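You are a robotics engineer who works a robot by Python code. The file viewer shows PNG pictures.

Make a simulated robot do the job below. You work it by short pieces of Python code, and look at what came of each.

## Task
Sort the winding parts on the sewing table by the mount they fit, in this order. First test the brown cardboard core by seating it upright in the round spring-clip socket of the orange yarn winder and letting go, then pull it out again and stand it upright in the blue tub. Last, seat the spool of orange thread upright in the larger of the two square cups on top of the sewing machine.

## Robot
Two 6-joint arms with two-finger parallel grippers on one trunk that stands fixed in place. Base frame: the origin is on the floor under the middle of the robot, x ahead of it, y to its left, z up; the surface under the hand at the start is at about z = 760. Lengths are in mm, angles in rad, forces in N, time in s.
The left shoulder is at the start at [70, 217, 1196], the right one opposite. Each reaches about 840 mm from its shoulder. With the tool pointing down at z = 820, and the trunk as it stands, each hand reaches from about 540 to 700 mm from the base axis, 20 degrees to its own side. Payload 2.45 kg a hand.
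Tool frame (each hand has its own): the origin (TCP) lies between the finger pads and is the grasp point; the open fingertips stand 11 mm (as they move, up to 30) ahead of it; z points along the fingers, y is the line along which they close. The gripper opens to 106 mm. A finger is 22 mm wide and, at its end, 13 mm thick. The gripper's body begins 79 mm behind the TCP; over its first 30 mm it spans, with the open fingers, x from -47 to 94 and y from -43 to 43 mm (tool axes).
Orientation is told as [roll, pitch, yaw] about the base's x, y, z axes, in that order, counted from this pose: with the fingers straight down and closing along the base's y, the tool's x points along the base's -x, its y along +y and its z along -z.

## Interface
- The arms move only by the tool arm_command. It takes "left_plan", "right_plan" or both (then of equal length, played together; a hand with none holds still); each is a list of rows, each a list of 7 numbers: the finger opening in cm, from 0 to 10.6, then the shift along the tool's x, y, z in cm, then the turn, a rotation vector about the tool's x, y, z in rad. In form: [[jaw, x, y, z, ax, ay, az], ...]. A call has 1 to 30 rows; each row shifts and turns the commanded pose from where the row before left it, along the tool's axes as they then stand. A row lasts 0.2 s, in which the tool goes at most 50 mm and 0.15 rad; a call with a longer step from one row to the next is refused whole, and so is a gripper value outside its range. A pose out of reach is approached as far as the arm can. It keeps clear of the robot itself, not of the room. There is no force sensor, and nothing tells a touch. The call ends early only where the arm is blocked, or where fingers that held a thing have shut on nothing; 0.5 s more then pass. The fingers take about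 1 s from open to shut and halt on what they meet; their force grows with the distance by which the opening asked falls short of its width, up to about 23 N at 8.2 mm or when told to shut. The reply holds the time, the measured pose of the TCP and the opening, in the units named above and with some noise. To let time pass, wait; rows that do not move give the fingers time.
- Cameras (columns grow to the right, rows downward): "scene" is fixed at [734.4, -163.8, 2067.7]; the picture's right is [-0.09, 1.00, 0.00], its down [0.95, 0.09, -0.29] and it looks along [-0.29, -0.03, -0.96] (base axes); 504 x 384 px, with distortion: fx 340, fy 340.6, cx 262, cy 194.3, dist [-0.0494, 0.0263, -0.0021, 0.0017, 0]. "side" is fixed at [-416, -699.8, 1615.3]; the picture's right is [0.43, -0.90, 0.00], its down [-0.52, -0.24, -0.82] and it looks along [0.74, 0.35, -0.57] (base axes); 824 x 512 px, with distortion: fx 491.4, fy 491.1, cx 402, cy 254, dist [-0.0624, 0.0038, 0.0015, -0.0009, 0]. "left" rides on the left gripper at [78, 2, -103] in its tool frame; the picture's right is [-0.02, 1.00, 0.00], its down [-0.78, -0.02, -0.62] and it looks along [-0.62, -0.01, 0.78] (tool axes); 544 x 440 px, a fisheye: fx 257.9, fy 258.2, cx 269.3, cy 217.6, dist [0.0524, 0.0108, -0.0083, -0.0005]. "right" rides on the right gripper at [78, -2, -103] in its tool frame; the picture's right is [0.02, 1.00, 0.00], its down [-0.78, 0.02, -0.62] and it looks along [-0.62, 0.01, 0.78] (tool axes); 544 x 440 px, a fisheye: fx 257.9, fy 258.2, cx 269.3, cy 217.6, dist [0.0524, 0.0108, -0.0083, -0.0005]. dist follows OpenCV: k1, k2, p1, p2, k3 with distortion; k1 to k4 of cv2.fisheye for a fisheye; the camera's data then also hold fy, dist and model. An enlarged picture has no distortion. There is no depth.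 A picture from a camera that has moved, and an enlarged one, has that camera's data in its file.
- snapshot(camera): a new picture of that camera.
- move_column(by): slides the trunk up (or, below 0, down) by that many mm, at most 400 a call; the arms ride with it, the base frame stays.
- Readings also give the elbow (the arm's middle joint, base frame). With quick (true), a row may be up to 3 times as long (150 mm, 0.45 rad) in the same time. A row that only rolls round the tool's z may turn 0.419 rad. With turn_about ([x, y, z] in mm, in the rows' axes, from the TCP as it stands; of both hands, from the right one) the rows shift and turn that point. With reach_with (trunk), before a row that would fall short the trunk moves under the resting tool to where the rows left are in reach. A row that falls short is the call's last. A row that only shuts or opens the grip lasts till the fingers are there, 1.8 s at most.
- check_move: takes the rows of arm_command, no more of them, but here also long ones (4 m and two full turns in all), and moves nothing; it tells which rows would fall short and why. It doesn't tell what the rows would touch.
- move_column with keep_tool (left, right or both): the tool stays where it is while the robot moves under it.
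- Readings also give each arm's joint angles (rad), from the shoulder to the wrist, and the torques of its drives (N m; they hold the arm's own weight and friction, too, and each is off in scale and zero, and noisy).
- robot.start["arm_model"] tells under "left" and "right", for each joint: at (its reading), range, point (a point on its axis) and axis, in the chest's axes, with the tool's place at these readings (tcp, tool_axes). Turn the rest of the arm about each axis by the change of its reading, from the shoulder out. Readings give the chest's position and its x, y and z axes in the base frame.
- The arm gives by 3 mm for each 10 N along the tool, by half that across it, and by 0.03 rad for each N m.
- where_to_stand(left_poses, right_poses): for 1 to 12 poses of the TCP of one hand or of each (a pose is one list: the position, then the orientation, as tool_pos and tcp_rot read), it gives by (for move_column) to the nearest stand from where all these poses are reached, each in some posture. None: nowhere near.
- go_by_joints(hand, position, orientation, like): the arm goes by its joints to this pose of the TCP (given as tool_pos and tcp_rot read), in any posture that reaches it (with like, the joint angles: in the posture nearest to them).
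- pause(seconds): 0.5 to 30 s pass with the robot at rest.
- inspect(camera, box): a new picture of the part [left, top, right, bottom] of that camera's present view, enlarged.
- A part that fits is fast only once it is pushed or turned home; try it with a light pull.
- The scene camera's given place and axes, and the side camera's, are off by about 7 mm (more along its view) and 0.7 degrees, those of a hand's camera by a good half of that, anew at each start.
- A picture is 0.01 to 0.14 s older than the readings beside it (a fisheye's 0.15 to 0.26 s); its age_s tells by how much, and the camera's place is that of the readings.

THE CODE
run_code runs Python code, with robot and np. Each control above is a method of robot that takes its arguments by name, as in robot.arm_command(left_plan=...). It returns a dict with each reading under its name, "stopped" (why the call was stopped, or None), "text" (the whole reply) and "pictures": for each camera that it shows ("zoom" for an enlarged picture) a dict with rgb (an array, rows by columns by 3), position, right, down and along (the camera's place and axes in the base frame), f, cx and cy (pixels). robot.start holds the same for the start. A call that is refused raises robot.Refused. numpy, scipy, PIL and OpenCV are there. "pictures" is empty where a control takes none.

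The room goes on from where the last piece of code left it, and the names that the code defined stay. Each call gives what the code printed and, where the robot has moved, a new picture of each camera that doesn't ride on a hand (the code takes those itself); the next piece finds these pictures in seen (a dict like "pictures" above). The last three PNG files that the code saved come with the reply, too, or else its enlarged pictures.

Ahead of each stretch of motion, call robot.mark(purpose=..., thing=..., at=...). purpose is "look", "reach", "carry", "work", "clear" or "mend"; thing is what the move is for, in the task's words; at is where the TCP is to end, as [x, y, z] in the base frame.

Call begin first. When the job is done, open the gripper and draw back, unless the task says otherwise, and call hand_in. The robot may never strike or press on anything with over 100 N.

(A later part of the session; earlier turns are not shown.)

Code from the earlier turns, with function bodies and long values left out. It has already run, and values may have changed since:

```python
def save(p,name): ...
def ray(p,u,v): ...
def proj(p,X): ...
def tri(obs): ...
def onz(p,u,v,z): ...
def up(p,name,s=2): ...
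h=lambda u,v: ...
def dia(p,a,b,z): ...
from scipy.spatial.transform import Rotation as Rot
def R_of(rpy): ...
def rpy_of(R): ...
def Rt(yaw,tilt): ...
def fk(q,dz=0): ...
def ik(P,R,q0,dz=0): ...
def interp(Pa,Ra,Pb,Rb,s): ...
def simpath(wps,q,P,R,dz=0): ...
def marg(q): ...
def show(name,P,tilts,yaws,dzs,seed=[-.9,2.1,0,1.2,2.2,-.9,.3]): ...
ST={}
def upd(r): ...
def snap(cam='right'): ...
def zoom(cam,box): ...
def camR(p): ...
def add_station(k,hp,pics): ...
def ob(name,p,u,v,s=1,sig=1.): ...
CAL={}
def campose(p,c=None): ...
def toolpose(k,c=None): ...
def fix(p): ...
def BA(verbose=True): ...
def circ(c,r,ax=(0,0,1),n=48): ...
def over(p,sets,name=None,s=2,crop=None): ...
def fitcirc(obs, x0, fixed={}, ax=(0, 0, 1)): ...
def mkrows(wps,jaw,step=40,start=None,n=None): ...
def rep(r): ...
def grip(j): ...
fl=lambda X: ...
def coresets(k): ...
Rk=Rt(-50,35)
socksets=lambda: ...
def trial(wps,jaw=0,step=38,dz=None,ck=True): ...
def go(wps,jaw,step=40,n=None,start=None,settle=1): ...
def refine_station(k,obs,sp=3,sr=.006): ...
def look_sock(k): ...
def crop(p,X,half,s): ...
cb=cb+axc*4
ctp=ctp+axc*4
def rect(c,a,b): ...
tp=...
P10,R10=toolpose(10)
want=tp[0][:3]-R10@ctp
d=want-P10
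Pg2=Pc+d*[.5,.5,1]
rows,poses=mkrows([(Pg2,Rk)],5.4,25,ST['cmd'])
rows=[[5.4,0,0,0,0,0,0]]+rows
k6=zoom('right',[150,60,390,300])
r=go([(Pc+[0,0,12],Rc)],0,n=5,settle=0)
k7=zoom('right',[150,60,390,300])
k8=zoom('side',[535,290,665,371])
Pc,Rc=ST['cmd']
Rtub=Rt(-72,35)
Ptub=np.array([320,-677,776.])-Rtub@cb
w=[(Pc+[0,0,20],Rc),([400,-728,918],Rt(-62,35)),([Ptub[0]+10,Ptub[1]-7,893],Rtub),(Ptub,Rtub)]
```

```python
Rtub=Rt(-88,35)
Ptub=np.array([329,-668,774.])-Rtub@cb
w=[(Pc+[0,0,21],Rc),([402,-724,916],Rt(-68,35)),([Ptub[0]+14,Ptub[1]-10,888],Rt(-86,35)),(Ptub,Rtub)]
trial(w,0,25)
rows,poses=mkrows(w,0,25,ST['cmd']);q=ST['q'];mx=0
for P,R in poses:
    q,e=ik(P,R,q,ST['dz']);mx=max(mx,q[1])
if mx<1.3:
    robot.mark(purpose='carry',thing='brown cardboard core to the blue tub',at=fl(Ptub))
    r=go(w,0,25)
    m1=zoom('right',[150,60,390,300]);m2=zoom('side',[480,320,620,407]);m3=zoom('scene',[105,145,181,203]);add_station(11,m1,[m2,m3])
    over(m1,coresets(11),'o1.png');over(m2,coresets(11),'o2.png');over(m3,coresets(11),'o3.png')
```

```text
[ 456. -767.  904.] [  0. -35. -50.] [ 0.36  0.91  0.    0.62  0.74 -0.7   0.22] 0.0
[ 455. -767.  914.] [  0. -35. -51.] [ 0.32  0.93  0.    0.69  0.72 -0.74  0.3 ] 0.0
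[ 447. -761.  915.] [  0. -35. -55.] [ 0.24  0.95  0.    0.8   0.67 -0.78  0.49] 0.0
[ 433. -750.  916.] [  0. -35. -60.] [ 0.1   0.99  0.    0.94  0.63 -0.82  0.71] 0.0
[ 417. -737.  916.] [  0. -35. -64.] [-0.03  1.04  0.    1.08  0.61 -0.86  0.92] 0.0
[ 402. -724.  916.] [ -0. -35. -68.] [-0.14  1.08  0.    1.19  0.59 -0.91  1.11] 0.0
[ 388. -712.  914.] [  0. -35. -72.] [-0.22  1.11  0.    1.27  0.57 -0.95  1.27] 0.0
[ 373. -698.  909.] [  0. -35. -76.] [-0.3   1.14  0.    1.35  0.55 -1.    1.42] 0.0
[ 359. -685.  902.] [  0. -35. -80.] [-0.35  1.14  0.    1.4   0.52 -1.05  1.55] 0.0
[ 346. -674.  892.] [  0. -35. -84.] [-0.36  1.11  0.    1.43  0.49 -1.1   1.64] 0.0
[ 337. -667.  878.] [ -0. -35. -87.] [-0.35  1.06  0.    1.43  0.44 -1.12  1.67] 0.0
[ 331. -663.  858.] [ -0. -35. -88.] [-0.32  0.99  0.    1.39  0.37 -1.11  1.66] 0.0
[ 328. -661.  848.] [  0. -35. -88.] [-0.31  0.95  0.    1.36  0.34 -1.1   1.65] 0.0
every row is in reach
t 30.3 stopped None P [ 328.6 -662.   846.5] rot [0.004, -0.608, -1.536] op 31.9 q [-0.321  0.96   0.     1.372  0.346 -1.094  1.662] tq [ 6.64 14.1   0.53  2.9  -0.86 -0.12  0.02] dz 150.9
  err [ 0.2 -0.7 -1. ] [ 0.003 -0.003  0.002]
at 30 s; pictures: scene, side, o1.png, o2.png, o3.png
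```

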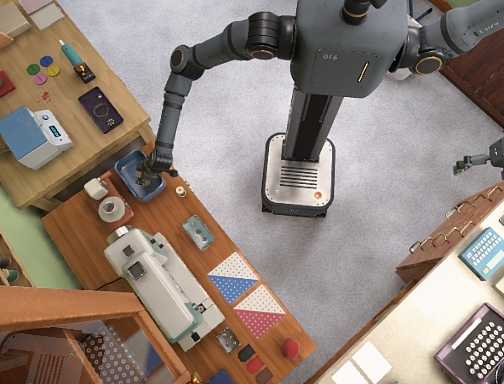

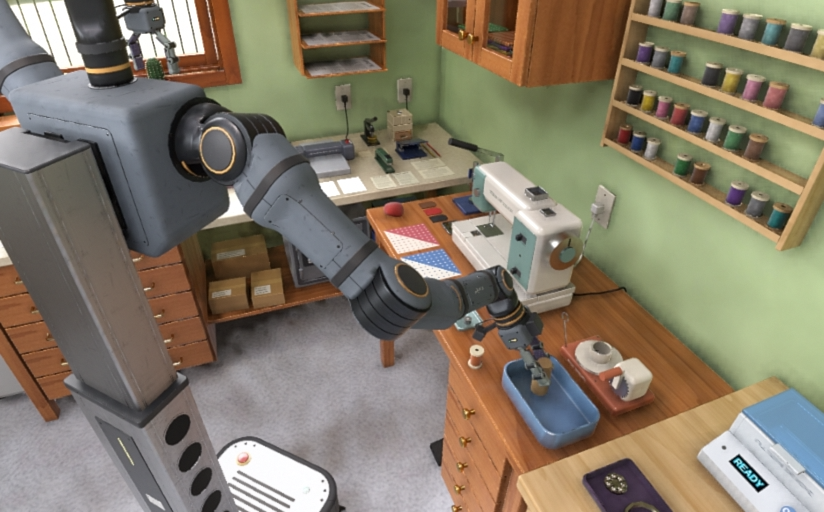

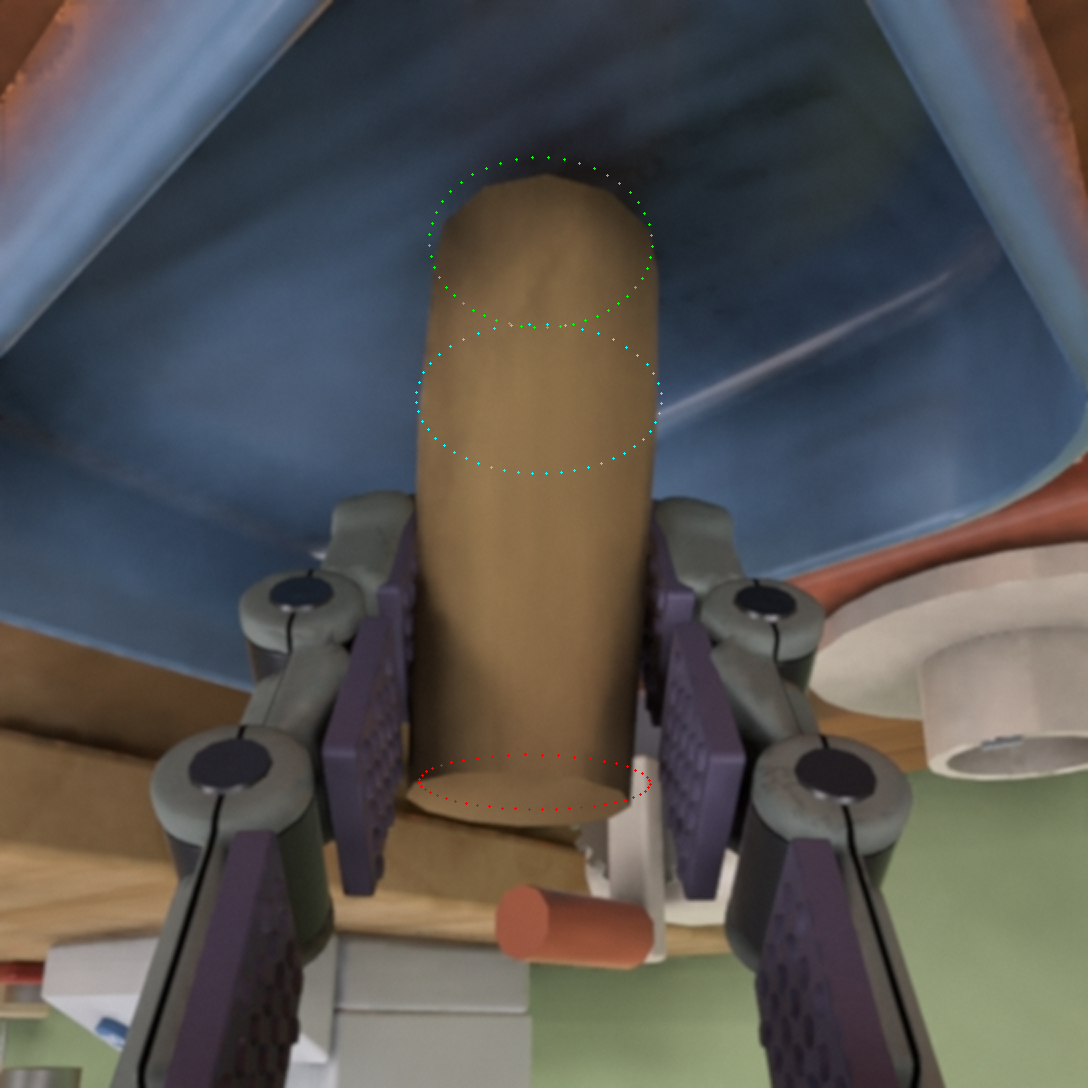

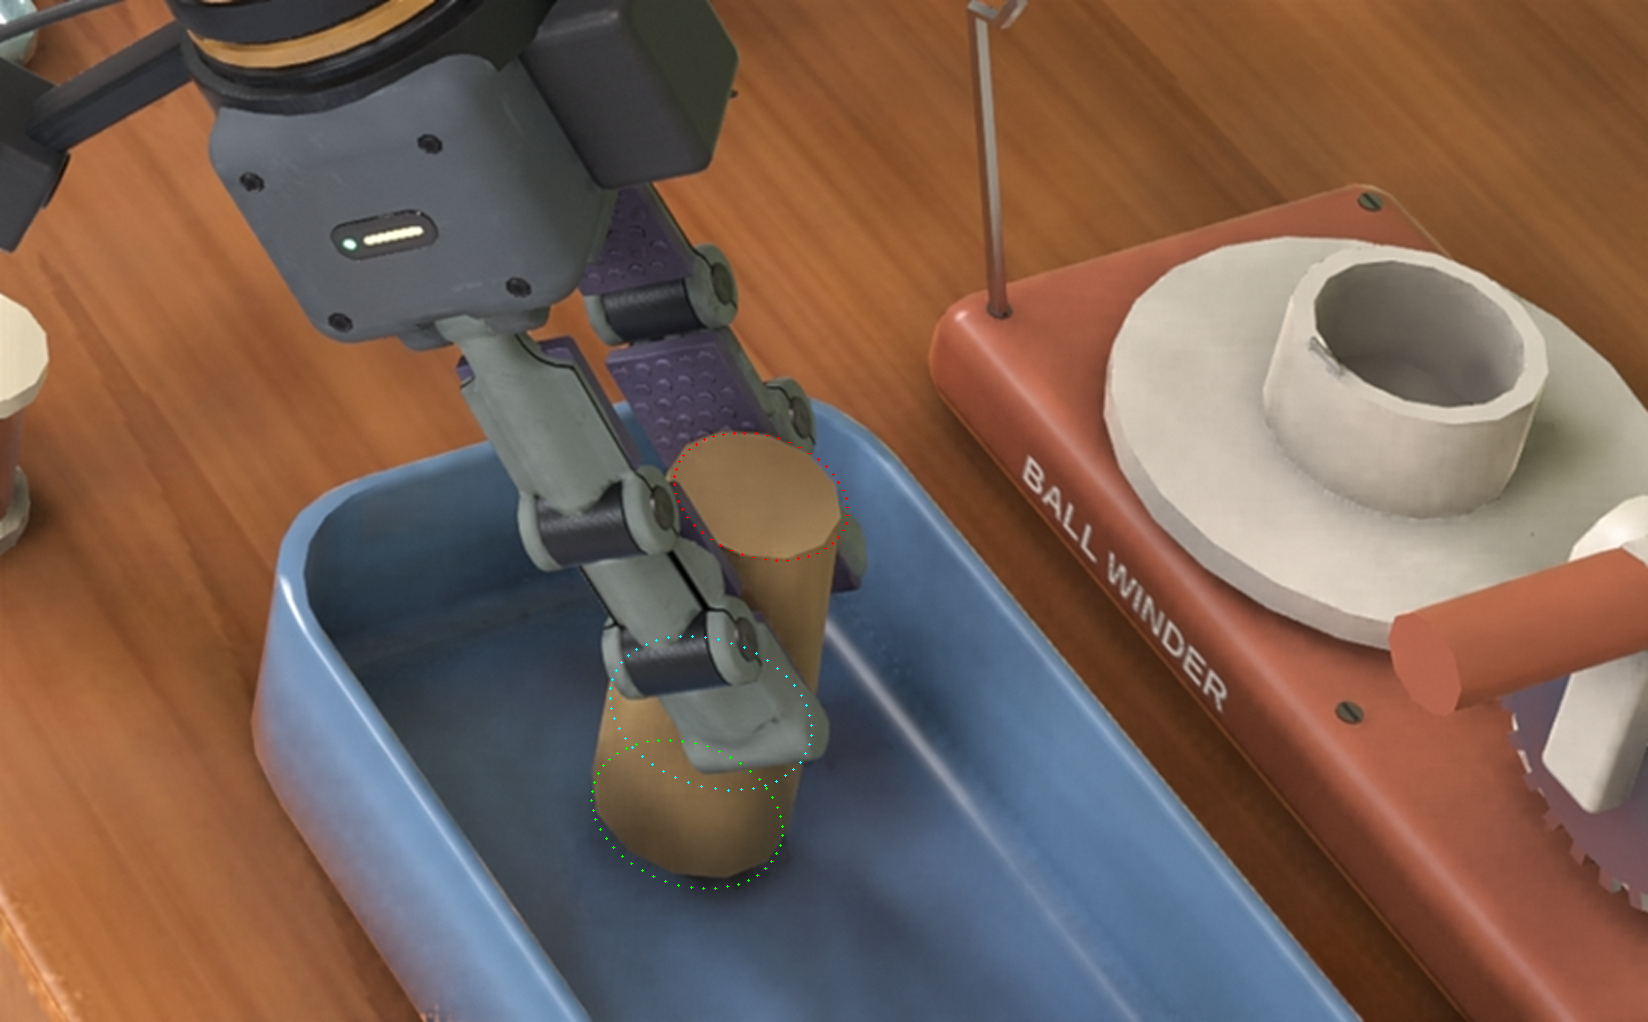

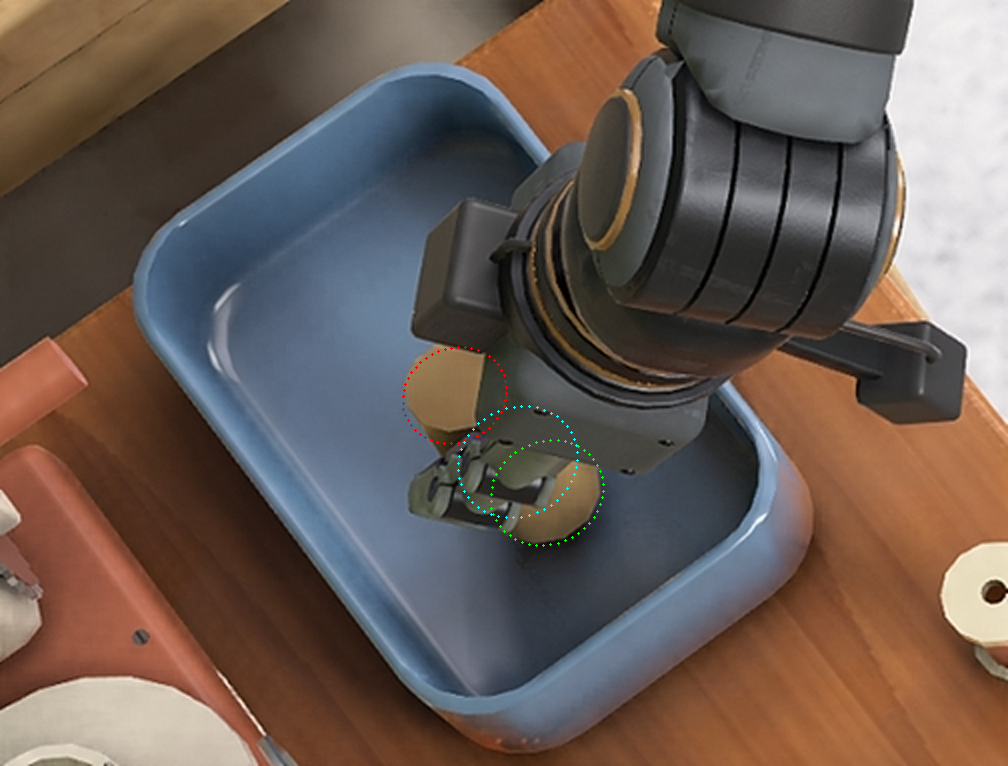

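```python
fb=fitcirc([(m1,[(443,222),(484,186),(547,174),(608,191),(647,229)],2),(m2,[(594,775),(598,814),(630,850),(676,872),(726,877),(766,860),(790,828)],2),(m3,[(600,480),(597,510),(580,534),(552,545),(525,541)],2)],[329,-668,775,17],{3:17.1})
ft=fitcirc([(m2,[(673,470),(695,441),(735,431),(775,436),(813,457),(835,487),(839,520),(819,547),(780,559),(738,552)],2),(m1,[(407,794),(427,812),(468,822),(522,826),(578,823),(617,813),(631,801),(520,772)],2),(m3,[(403,385),(410,360),(408,410),(428,428),(455,433)],2)],[329,-668,860,15],{3:14.9})
print(fb,ft)
Pc,Rc=ST['cmd'];a=ft[0][:3]-fb[0][:3];a/=np.linalg.norm(a)
Rfix=Rot.from_rotvec(np.cross(a,[0,0,1])).as_matrix();print(np.cross(a,[0,0,1]))
dzz=760.3-fb[0][2];print(dzz);assert -18<dzz<-11
robot.mark(purpose='carry',thing='brown cardboard core to the blue tub',at=fl(Pc+[0,0,dzz]))
r=go([(Pc+[0,0,dzz],Rfix@Rc)],0,n=4)
m4=zoom('right',[150,60,390,300]);m5=zoom('side',[480,320,620,407]);up(m4,'o1.png');up(m5,'o2.png')
```

```text
(array([ 330.6, -668.2,  774.7,   17.1]), np.float64(0.53)) (array([ 327.3, -667.4,  860.9,   14.9]), np.float64(0.28))
[ 0.00927355  0.03825339 -0.        ]
-14.400000000000091
t 31.5 stopped None P [ 329.2 -661.2  832.8] rot [-0.046, -0.603, -1.507] op 31.9 q [-0.244  0.89   0.     1.297  0.3   -1.115  1.58 ] tq [ 6.78 13.85  0.34  2.8  -0.71 -0.1   0.08] dz 150.9
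  err [ 0.8  0.1 -0.3] [-0.003 -0.     0.003]
at 32 s; pictures: scene, side, o1.png, o2.png
```

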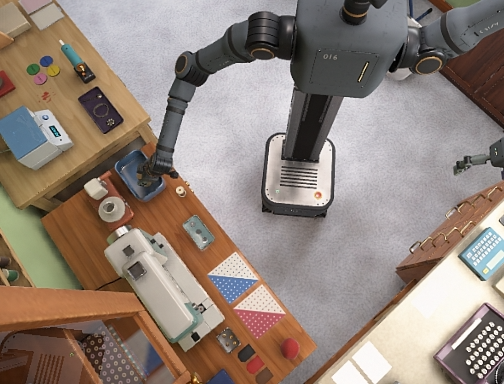

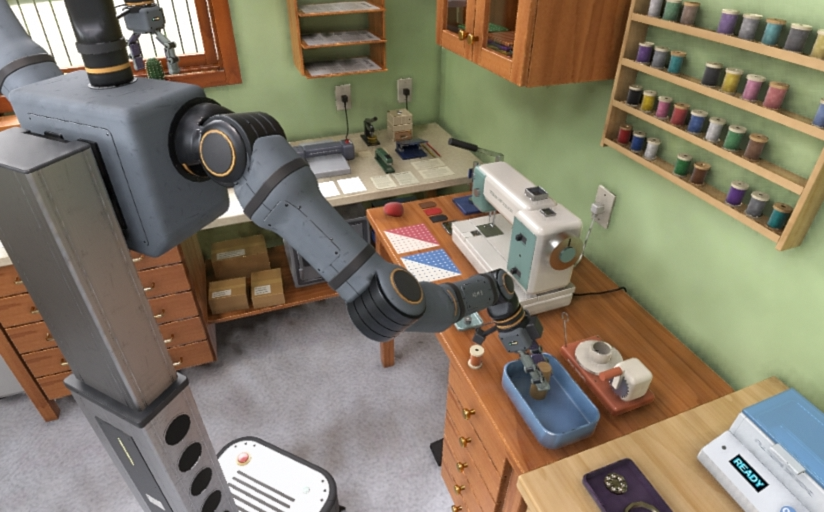

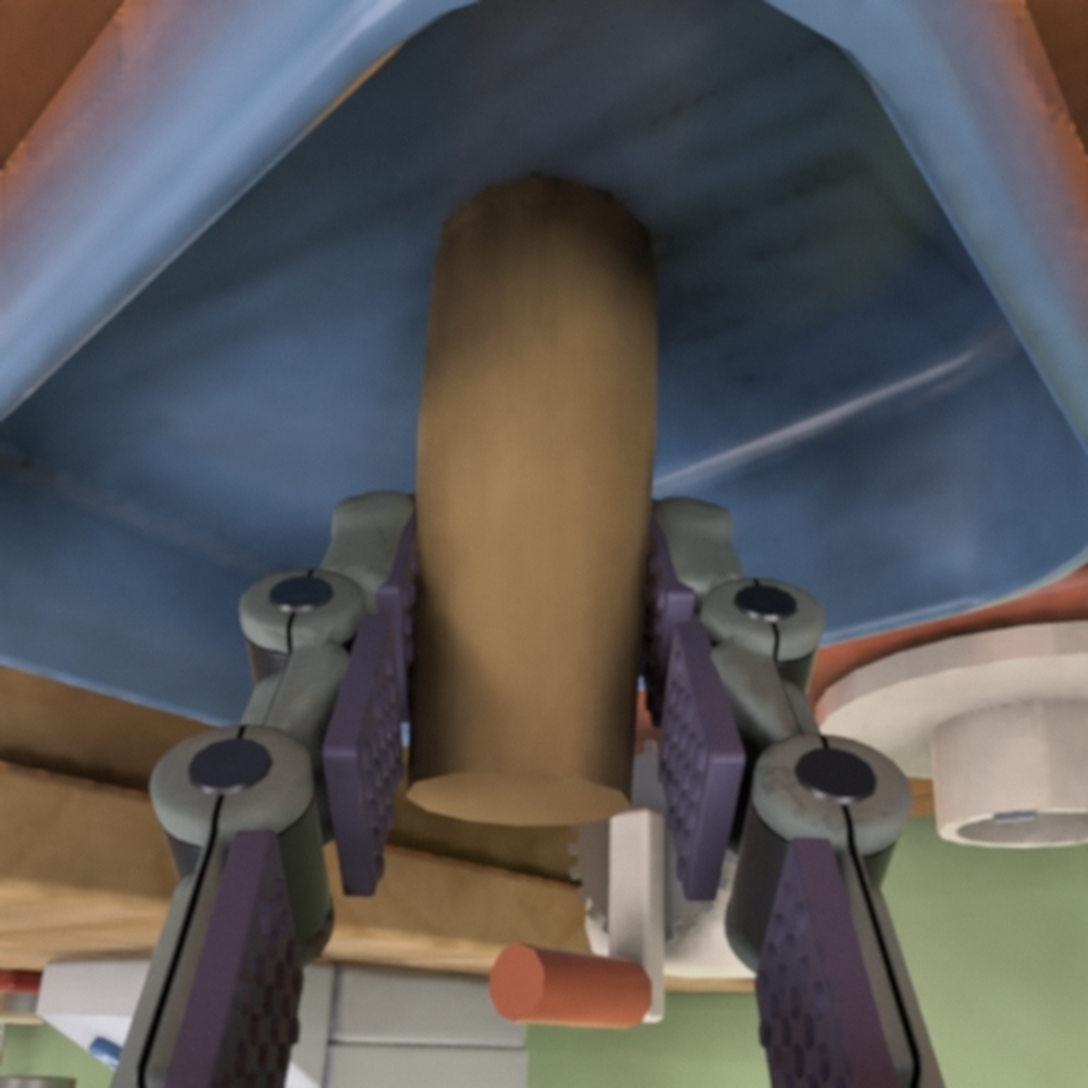

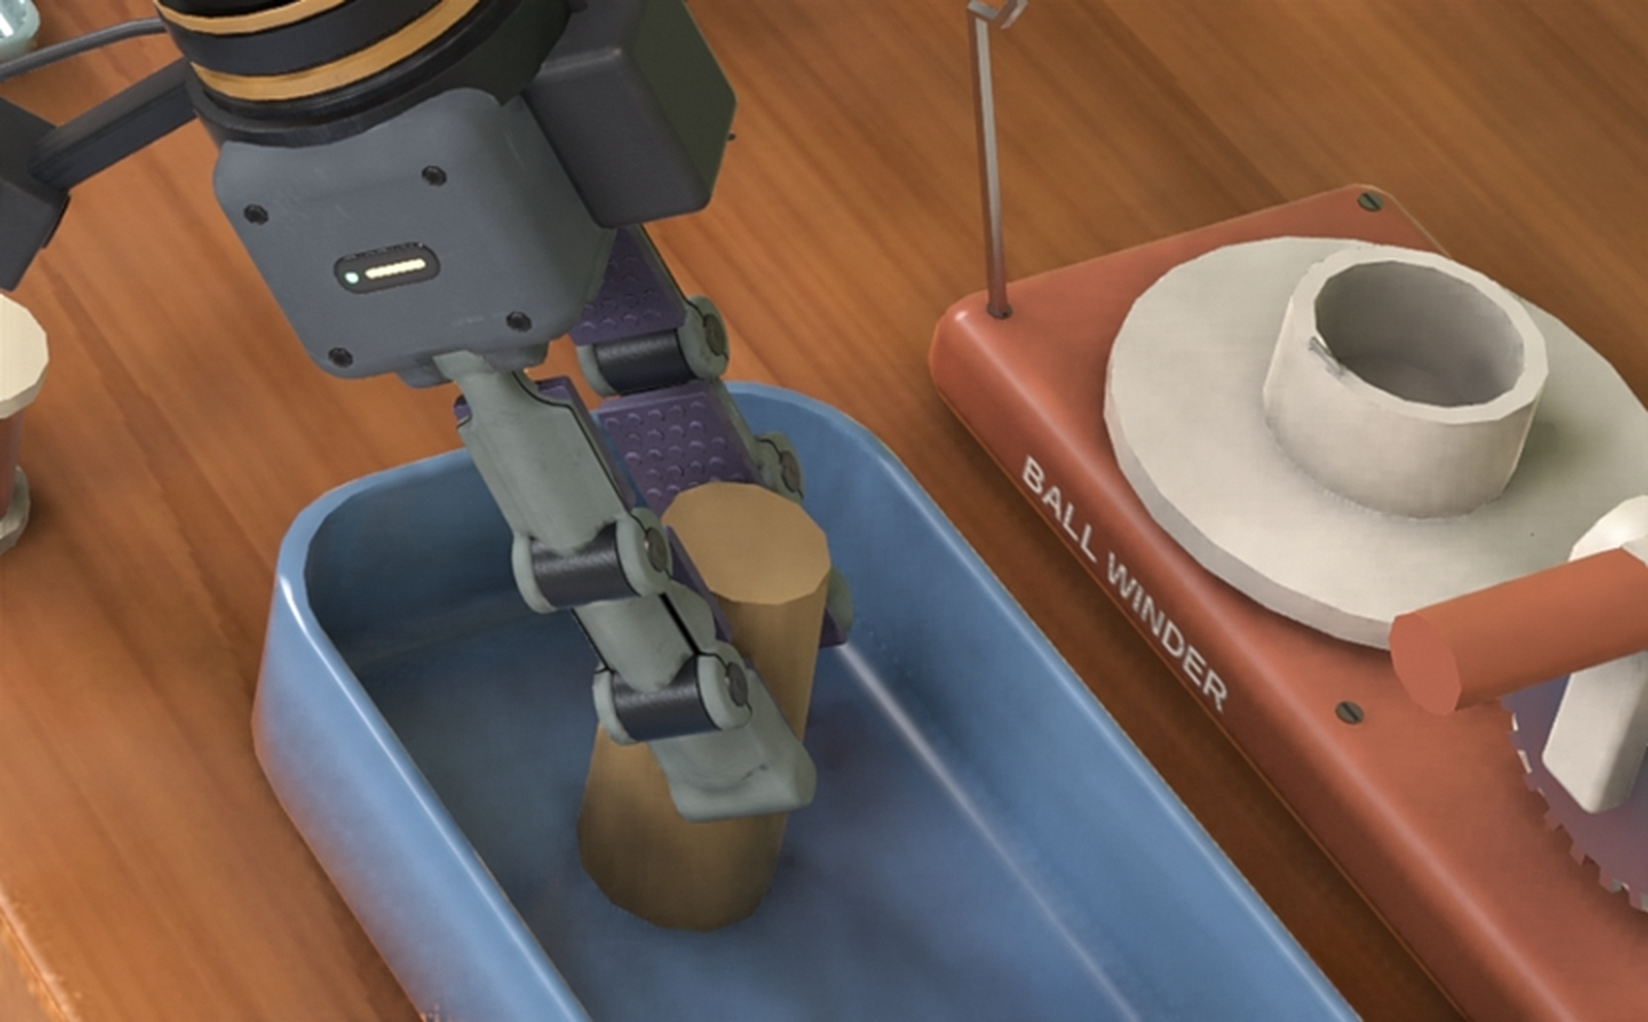

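```python
Pc,Rc=ST['cmd']
r=go([(Pc+[0,0,-1.3],Rc)],0,n=1,settle=0)
robot.mark(purpose='clear',thing='brown cardboard core in the blue tub',at=[328,-628,860])
grip(5.6)
m6=zoom('right',[150,60,390,300]);m7=zoom('side',[480,320,620,407]);up(m6,'o1.png');save(m7,'o2.png')
Rsp=Rt(-72,35);Gs=np.array([357.6,-516.3,798.5]);Psp=Gs-Rsp[:,2]*16
w=[([328,-628,860],Rt(-88,35)),([345,-555,862],Rt(-80,35)),(Psp+[0,2,28],Rsp),(Psp,Rsp)]
trial(w,5.6,28)
```

```text
t 32.1 stopped None P [ 329.2 -661.1  832.8] rot [-0.045, -0.602, -1.508] op 31.9 q [-0.241  0.888  0.     1.293  0.297 -1.115  1.576] tq [ 6.1  12.34  0.4   2.67 -0.44 -0.04  0.07] dz 149.7
  err [0.8 0.2 1. ] [-0.002 -0.001  0.002]
t 33.2 stopped None P [ 329.3 -661.7  831.3] rot [-0.046, -0.601, -1.507] op 56.0 q [-0.241  0.883  0.     1.29   0.291 -1.112  1.576] tq [ 7.460e+00  1.485e+01  4.800e-01  3.540e+00 -8.300e-01 -1.000e-01
  1.000e-02] dz 150.0
[ 328. -654.  841.] [ -2. -35. -87.] [-0.27  0.91  0.    1.35  0.31 -1.14  1.61] 0.0
[ 328. -637.  857.] [ -1. -35. -88.] [-0.35  0.97  0.    1.47  0.34 -1.18  1.71] 0.0
[ 330. -613.  861.] [  0. -35. -86.] [-0.4   0.98  0.    1.57  0.32 -1.2   1.76] 0.0
[ 336. -586.  862.] [  0. -35. -83.] [-0.41  0.94  0.    1.64  0.26 -1.24  1.74] 0.0
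[ 344. -559.  862.] [  0. -35. -80.] [-0.4   0.88  0.    1.7   0.2  -1.28  1.71] 0.0
[ 350. -529.  857.] [  0. -35. -77.] [-0.4   0.79  0.    1.75  0.11 -1.29  1.64] 0.0
[ 355. -506.  842.] [  0. -35. -73.] [-0.39  0.69  0.    1.75  0.02 -1.26  1.56] 0.0
[ 355. -506.  824.] [  0. -35. -72.] [-0.37  0.63  0.    1.69 -0.03 -1.21  1.53] 0.0
[ 355. -508.  812.] [  0. -35. -72.] [-0.35  0.6   0.    1.64 -0.05 -1.18  1.52] 0.0
every row is in reach
at 33 s; pictures: scene, side, o1.png, o2.png
```

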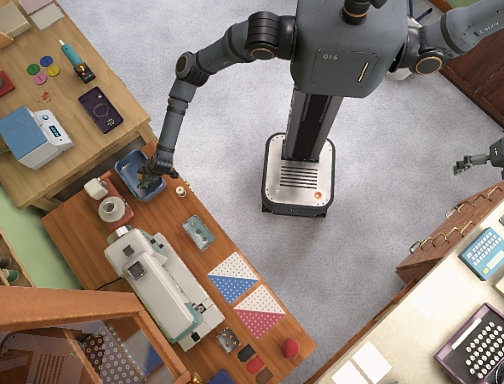

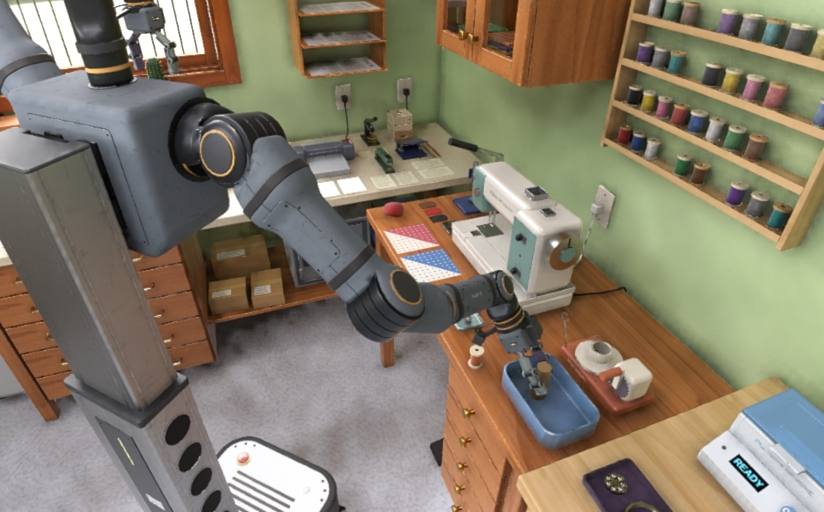

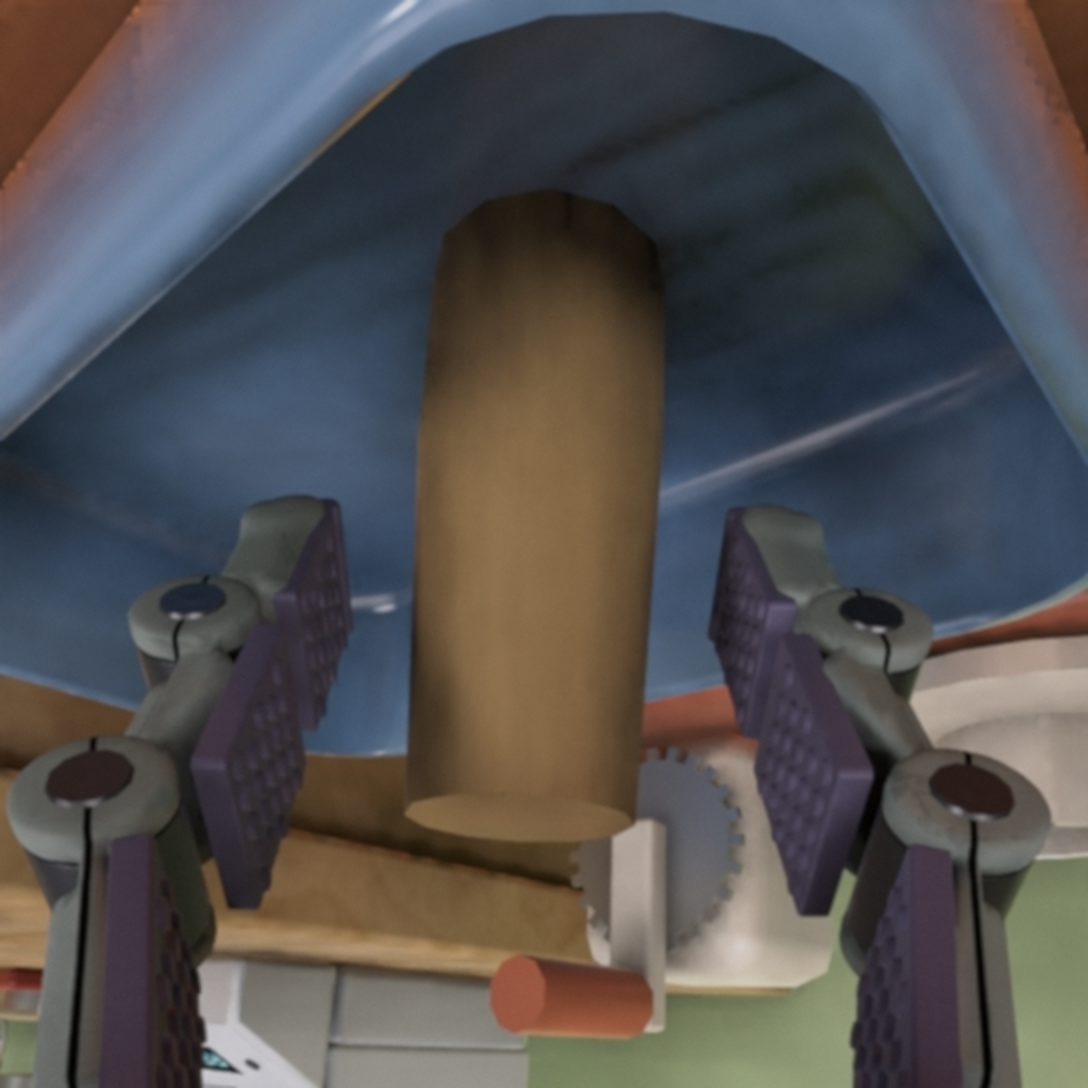

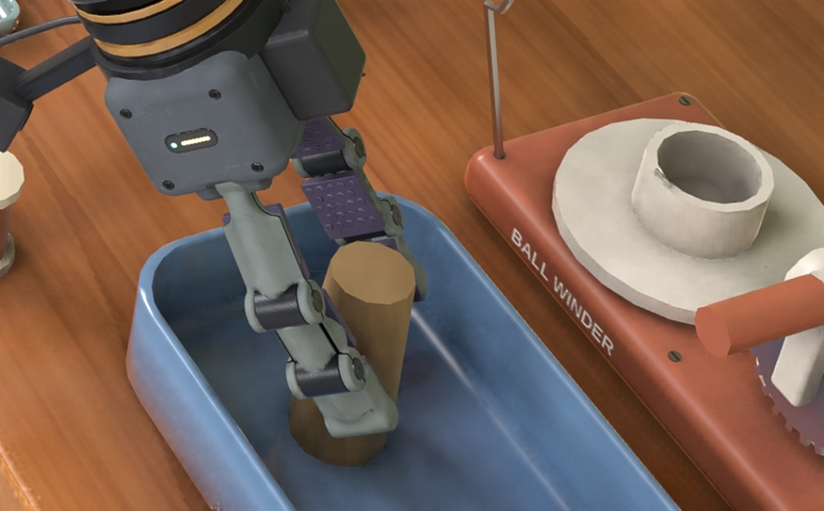

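```python
robot.mark(purpose='reach',thing='spool of orange thread',at=fl(Psp))
r=go(w,5.6,28)
n1=zoom('right',[170,90,370,260]);n2=zoom('side',[425,315,565,402]);add_station(12,n1,[n2])
sp=CAL['spool'];sps=[circ(sp,16.2),circ(sp-[0,0,45.6],16.2)]
over(n1,sps,'o1.png');over(n2,sps,'o2.png')
```

```text
t 36.3 stopped None P [ 354.9 -509.5  809.7] rot [-0.002, -0.614, -1.258] op 56.0 q [-0.351  0.6    0.     1.637 -0.058 -1.173  1.524] tq [ 6.17  9.74  0.63  5.23 -0.73  0.02  0.01] dz 149.8
  err [ 0.1 -1.9 -1.9] [-0.003  0.001 -0.003]
at 36 s; pictures: scene, side, o1.png, o2.png
```

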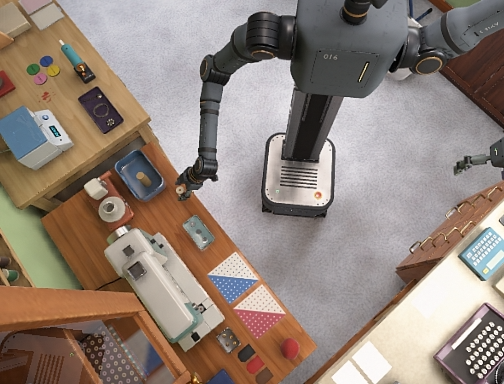

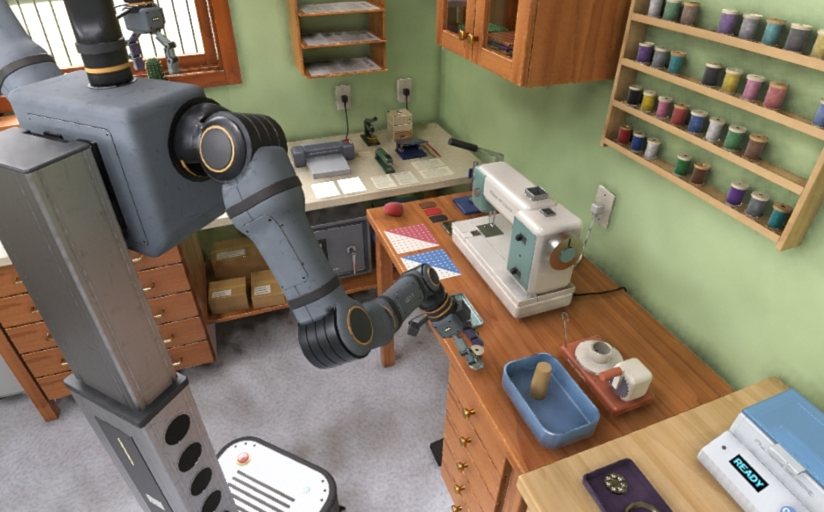

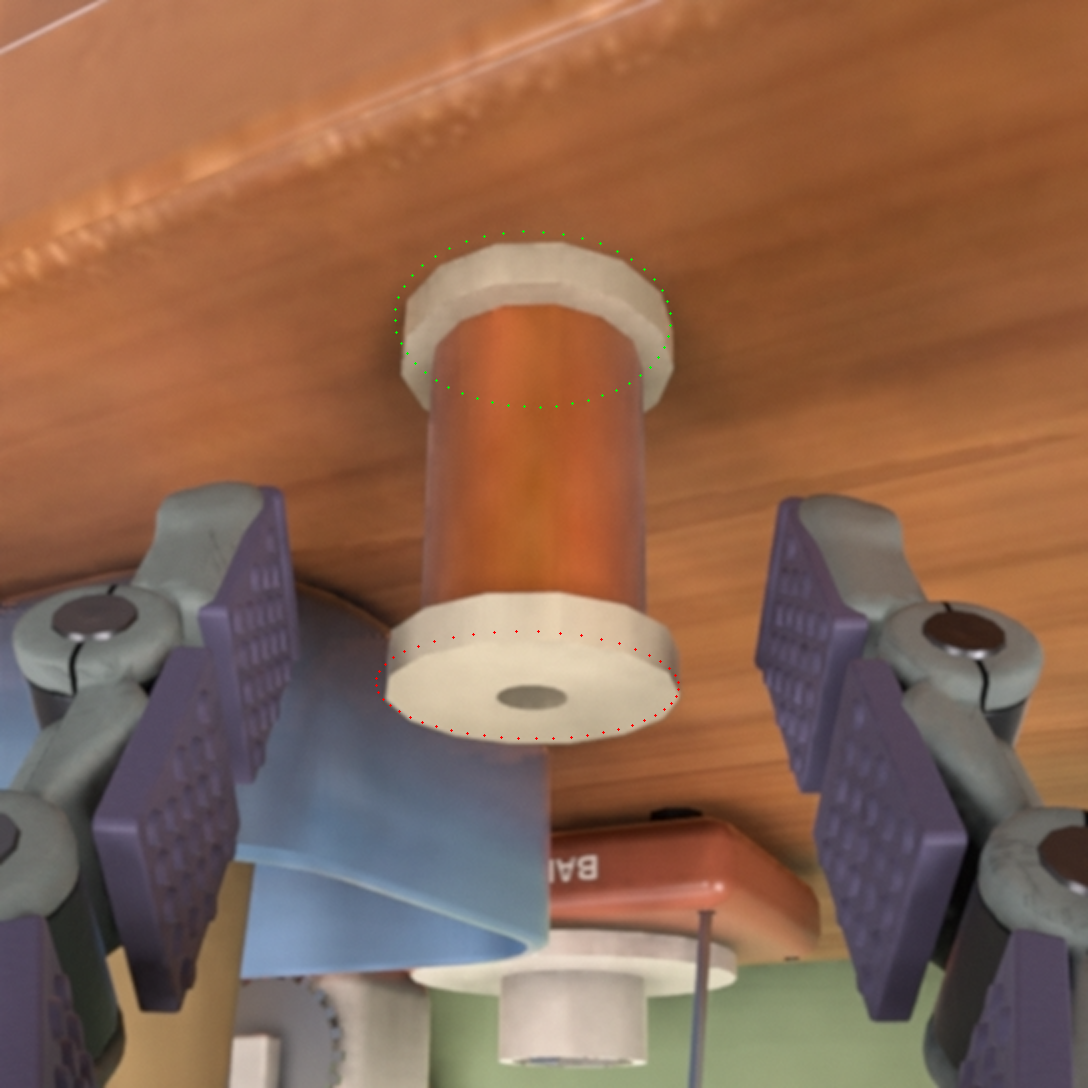

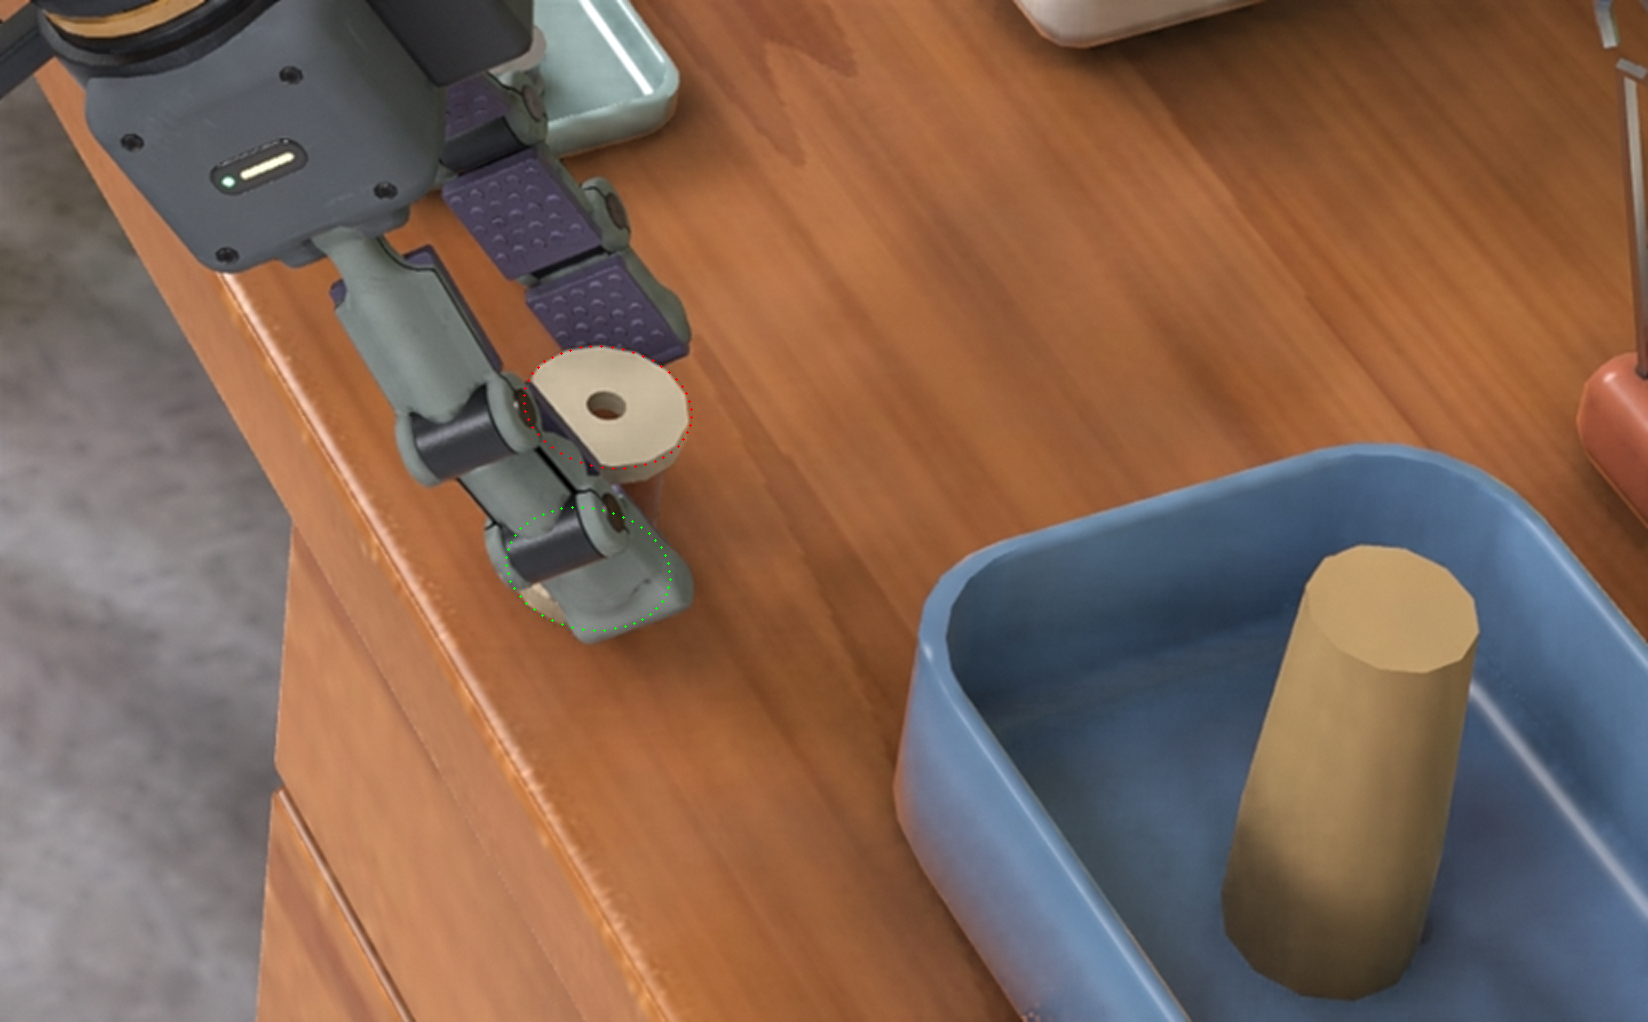

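```python
grip(0)
n3=zoom('right',[170,90,370,260]);n4=zoom('side',[425,315,565,402]);n5=zoom('scene',[145,160,221,218]);add_station(13,n3,[n4,n5])
over(n3,sps,'o1.png');over(n4,sps,'o2.png');over(n5,sps,'o3.png')
P,R=toolpose(13);sb=R.T@(sp-[0,0,45.6]-P);stp=R.T@(sp-P);print(sb,stp)
cupc=np.mean([CAL['cup%d'%i] for i in range(4)],0);print(cupc)
Rcu=Rt(-42,35);Pcu=cupc+[0,0,12]-Rcu@sb;print(Pcu)
Pc,Rc=ST['cmd']
w=[(Pc+[4,0,40],Rc),([445,-503,1010],Rt(-62,35)),([560,-505,1125],Rt(-50,35)),(Pcu+[-22,6,14],Rcu),(Pcu,Rcu)]
trial(w,0,42)
```

```text
t 37.2 stopped None P [ 354.7 -509.4  809.8] rot [-0.005, -0.612, -1.256] op 31.7 q [-0.351  0.6    0.     1.639 -0.056 -1.175  1.522] tq [ 5.52  8.94  0.68  5.63 -0.89 -0.04  0.08] dz 149.7
[23.05383579  0.06634357 47.15848385] [-3.10349907 -0.07126744  9.80697924]
[ 691.67537787 -537.66810603 1051.9611255 ]
[ 685.56365494 -532.25436007 1115.81423092]
[ 356. -508.  828.] [  0. -35. -72.] [-0.37  0.65  0.    1.7  -0.01 -1.22  1.54] 0.0
[ 360. -508.  861.] [  0. -35. -71.] [-0.4   0.75  0.    1.8   0.07 -1.29  1.57] 0.0
[ 374. -507.  899.] [  0. -35. -69.] [-0.41  0.88  0.    1.89  0.18 -1.34  1.59] 0.0
[ 394. -505.  937.] [ -0. -35. -67.] [-0.38  0.99  0.    1.94  0.29 -1.39  1.59] 0.0
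[ 418. -504.  973.] [  0. -35. -65.] [-0.3   1.05  0.    1.96  0.37 -1.44  1.54] 0.0
[ 443. -503. 1007.] [  0. -35. -62.] [-0.19  1.05  0.    1.96  0.42 -1.5   1.44] 0.0
[ 468. -503. 1042.] [  0. -35. -59.] [-0.06  1.04  0.    1.94  0.45 -1.55  1.32] 0.0
[ 496. -503. 1080.] [  0. -35. -56.] [ 0.11  0.97  0.    1.89  0.44 -1.63  1.15] 0.0
[ 526. -504. 1110.] [  0. -35. -53.] [ 0.29  0.85  0.    1.81  0.38 -1.7   0.97] 0.0
[ 560. -505. 1125.] [  0. -35. -50.] [ 0.44  0.74  0.    1.7   0.29 -1.7   0.8 ] 0.0
[ 599. -510. 1128.] [ -0. -35. -47.] [ 0.58  0.63  0.    1.52  0.2  -1.64  0.65] 0.0
[ 642. -521. 1130.] [  0. -35. -44.] [ 0.74  0.56  0.    1.29  0.13 -1.54  0.52] 0.0
[ 672. -528. 1127.] [  0. -35. -42.] [ 0.86  0.51  0.    1.1   0.08 -1.44  0.44] 0.0
[ 686. -532. 1116.] [  0. -35. -42.] [ 0.91  0.48  0.    0.98  0.05 -1.38  0.43] 0.0
every row is in reach
at 37 s; pictures: scene, side, o1.png, o2.png, o3.png
```

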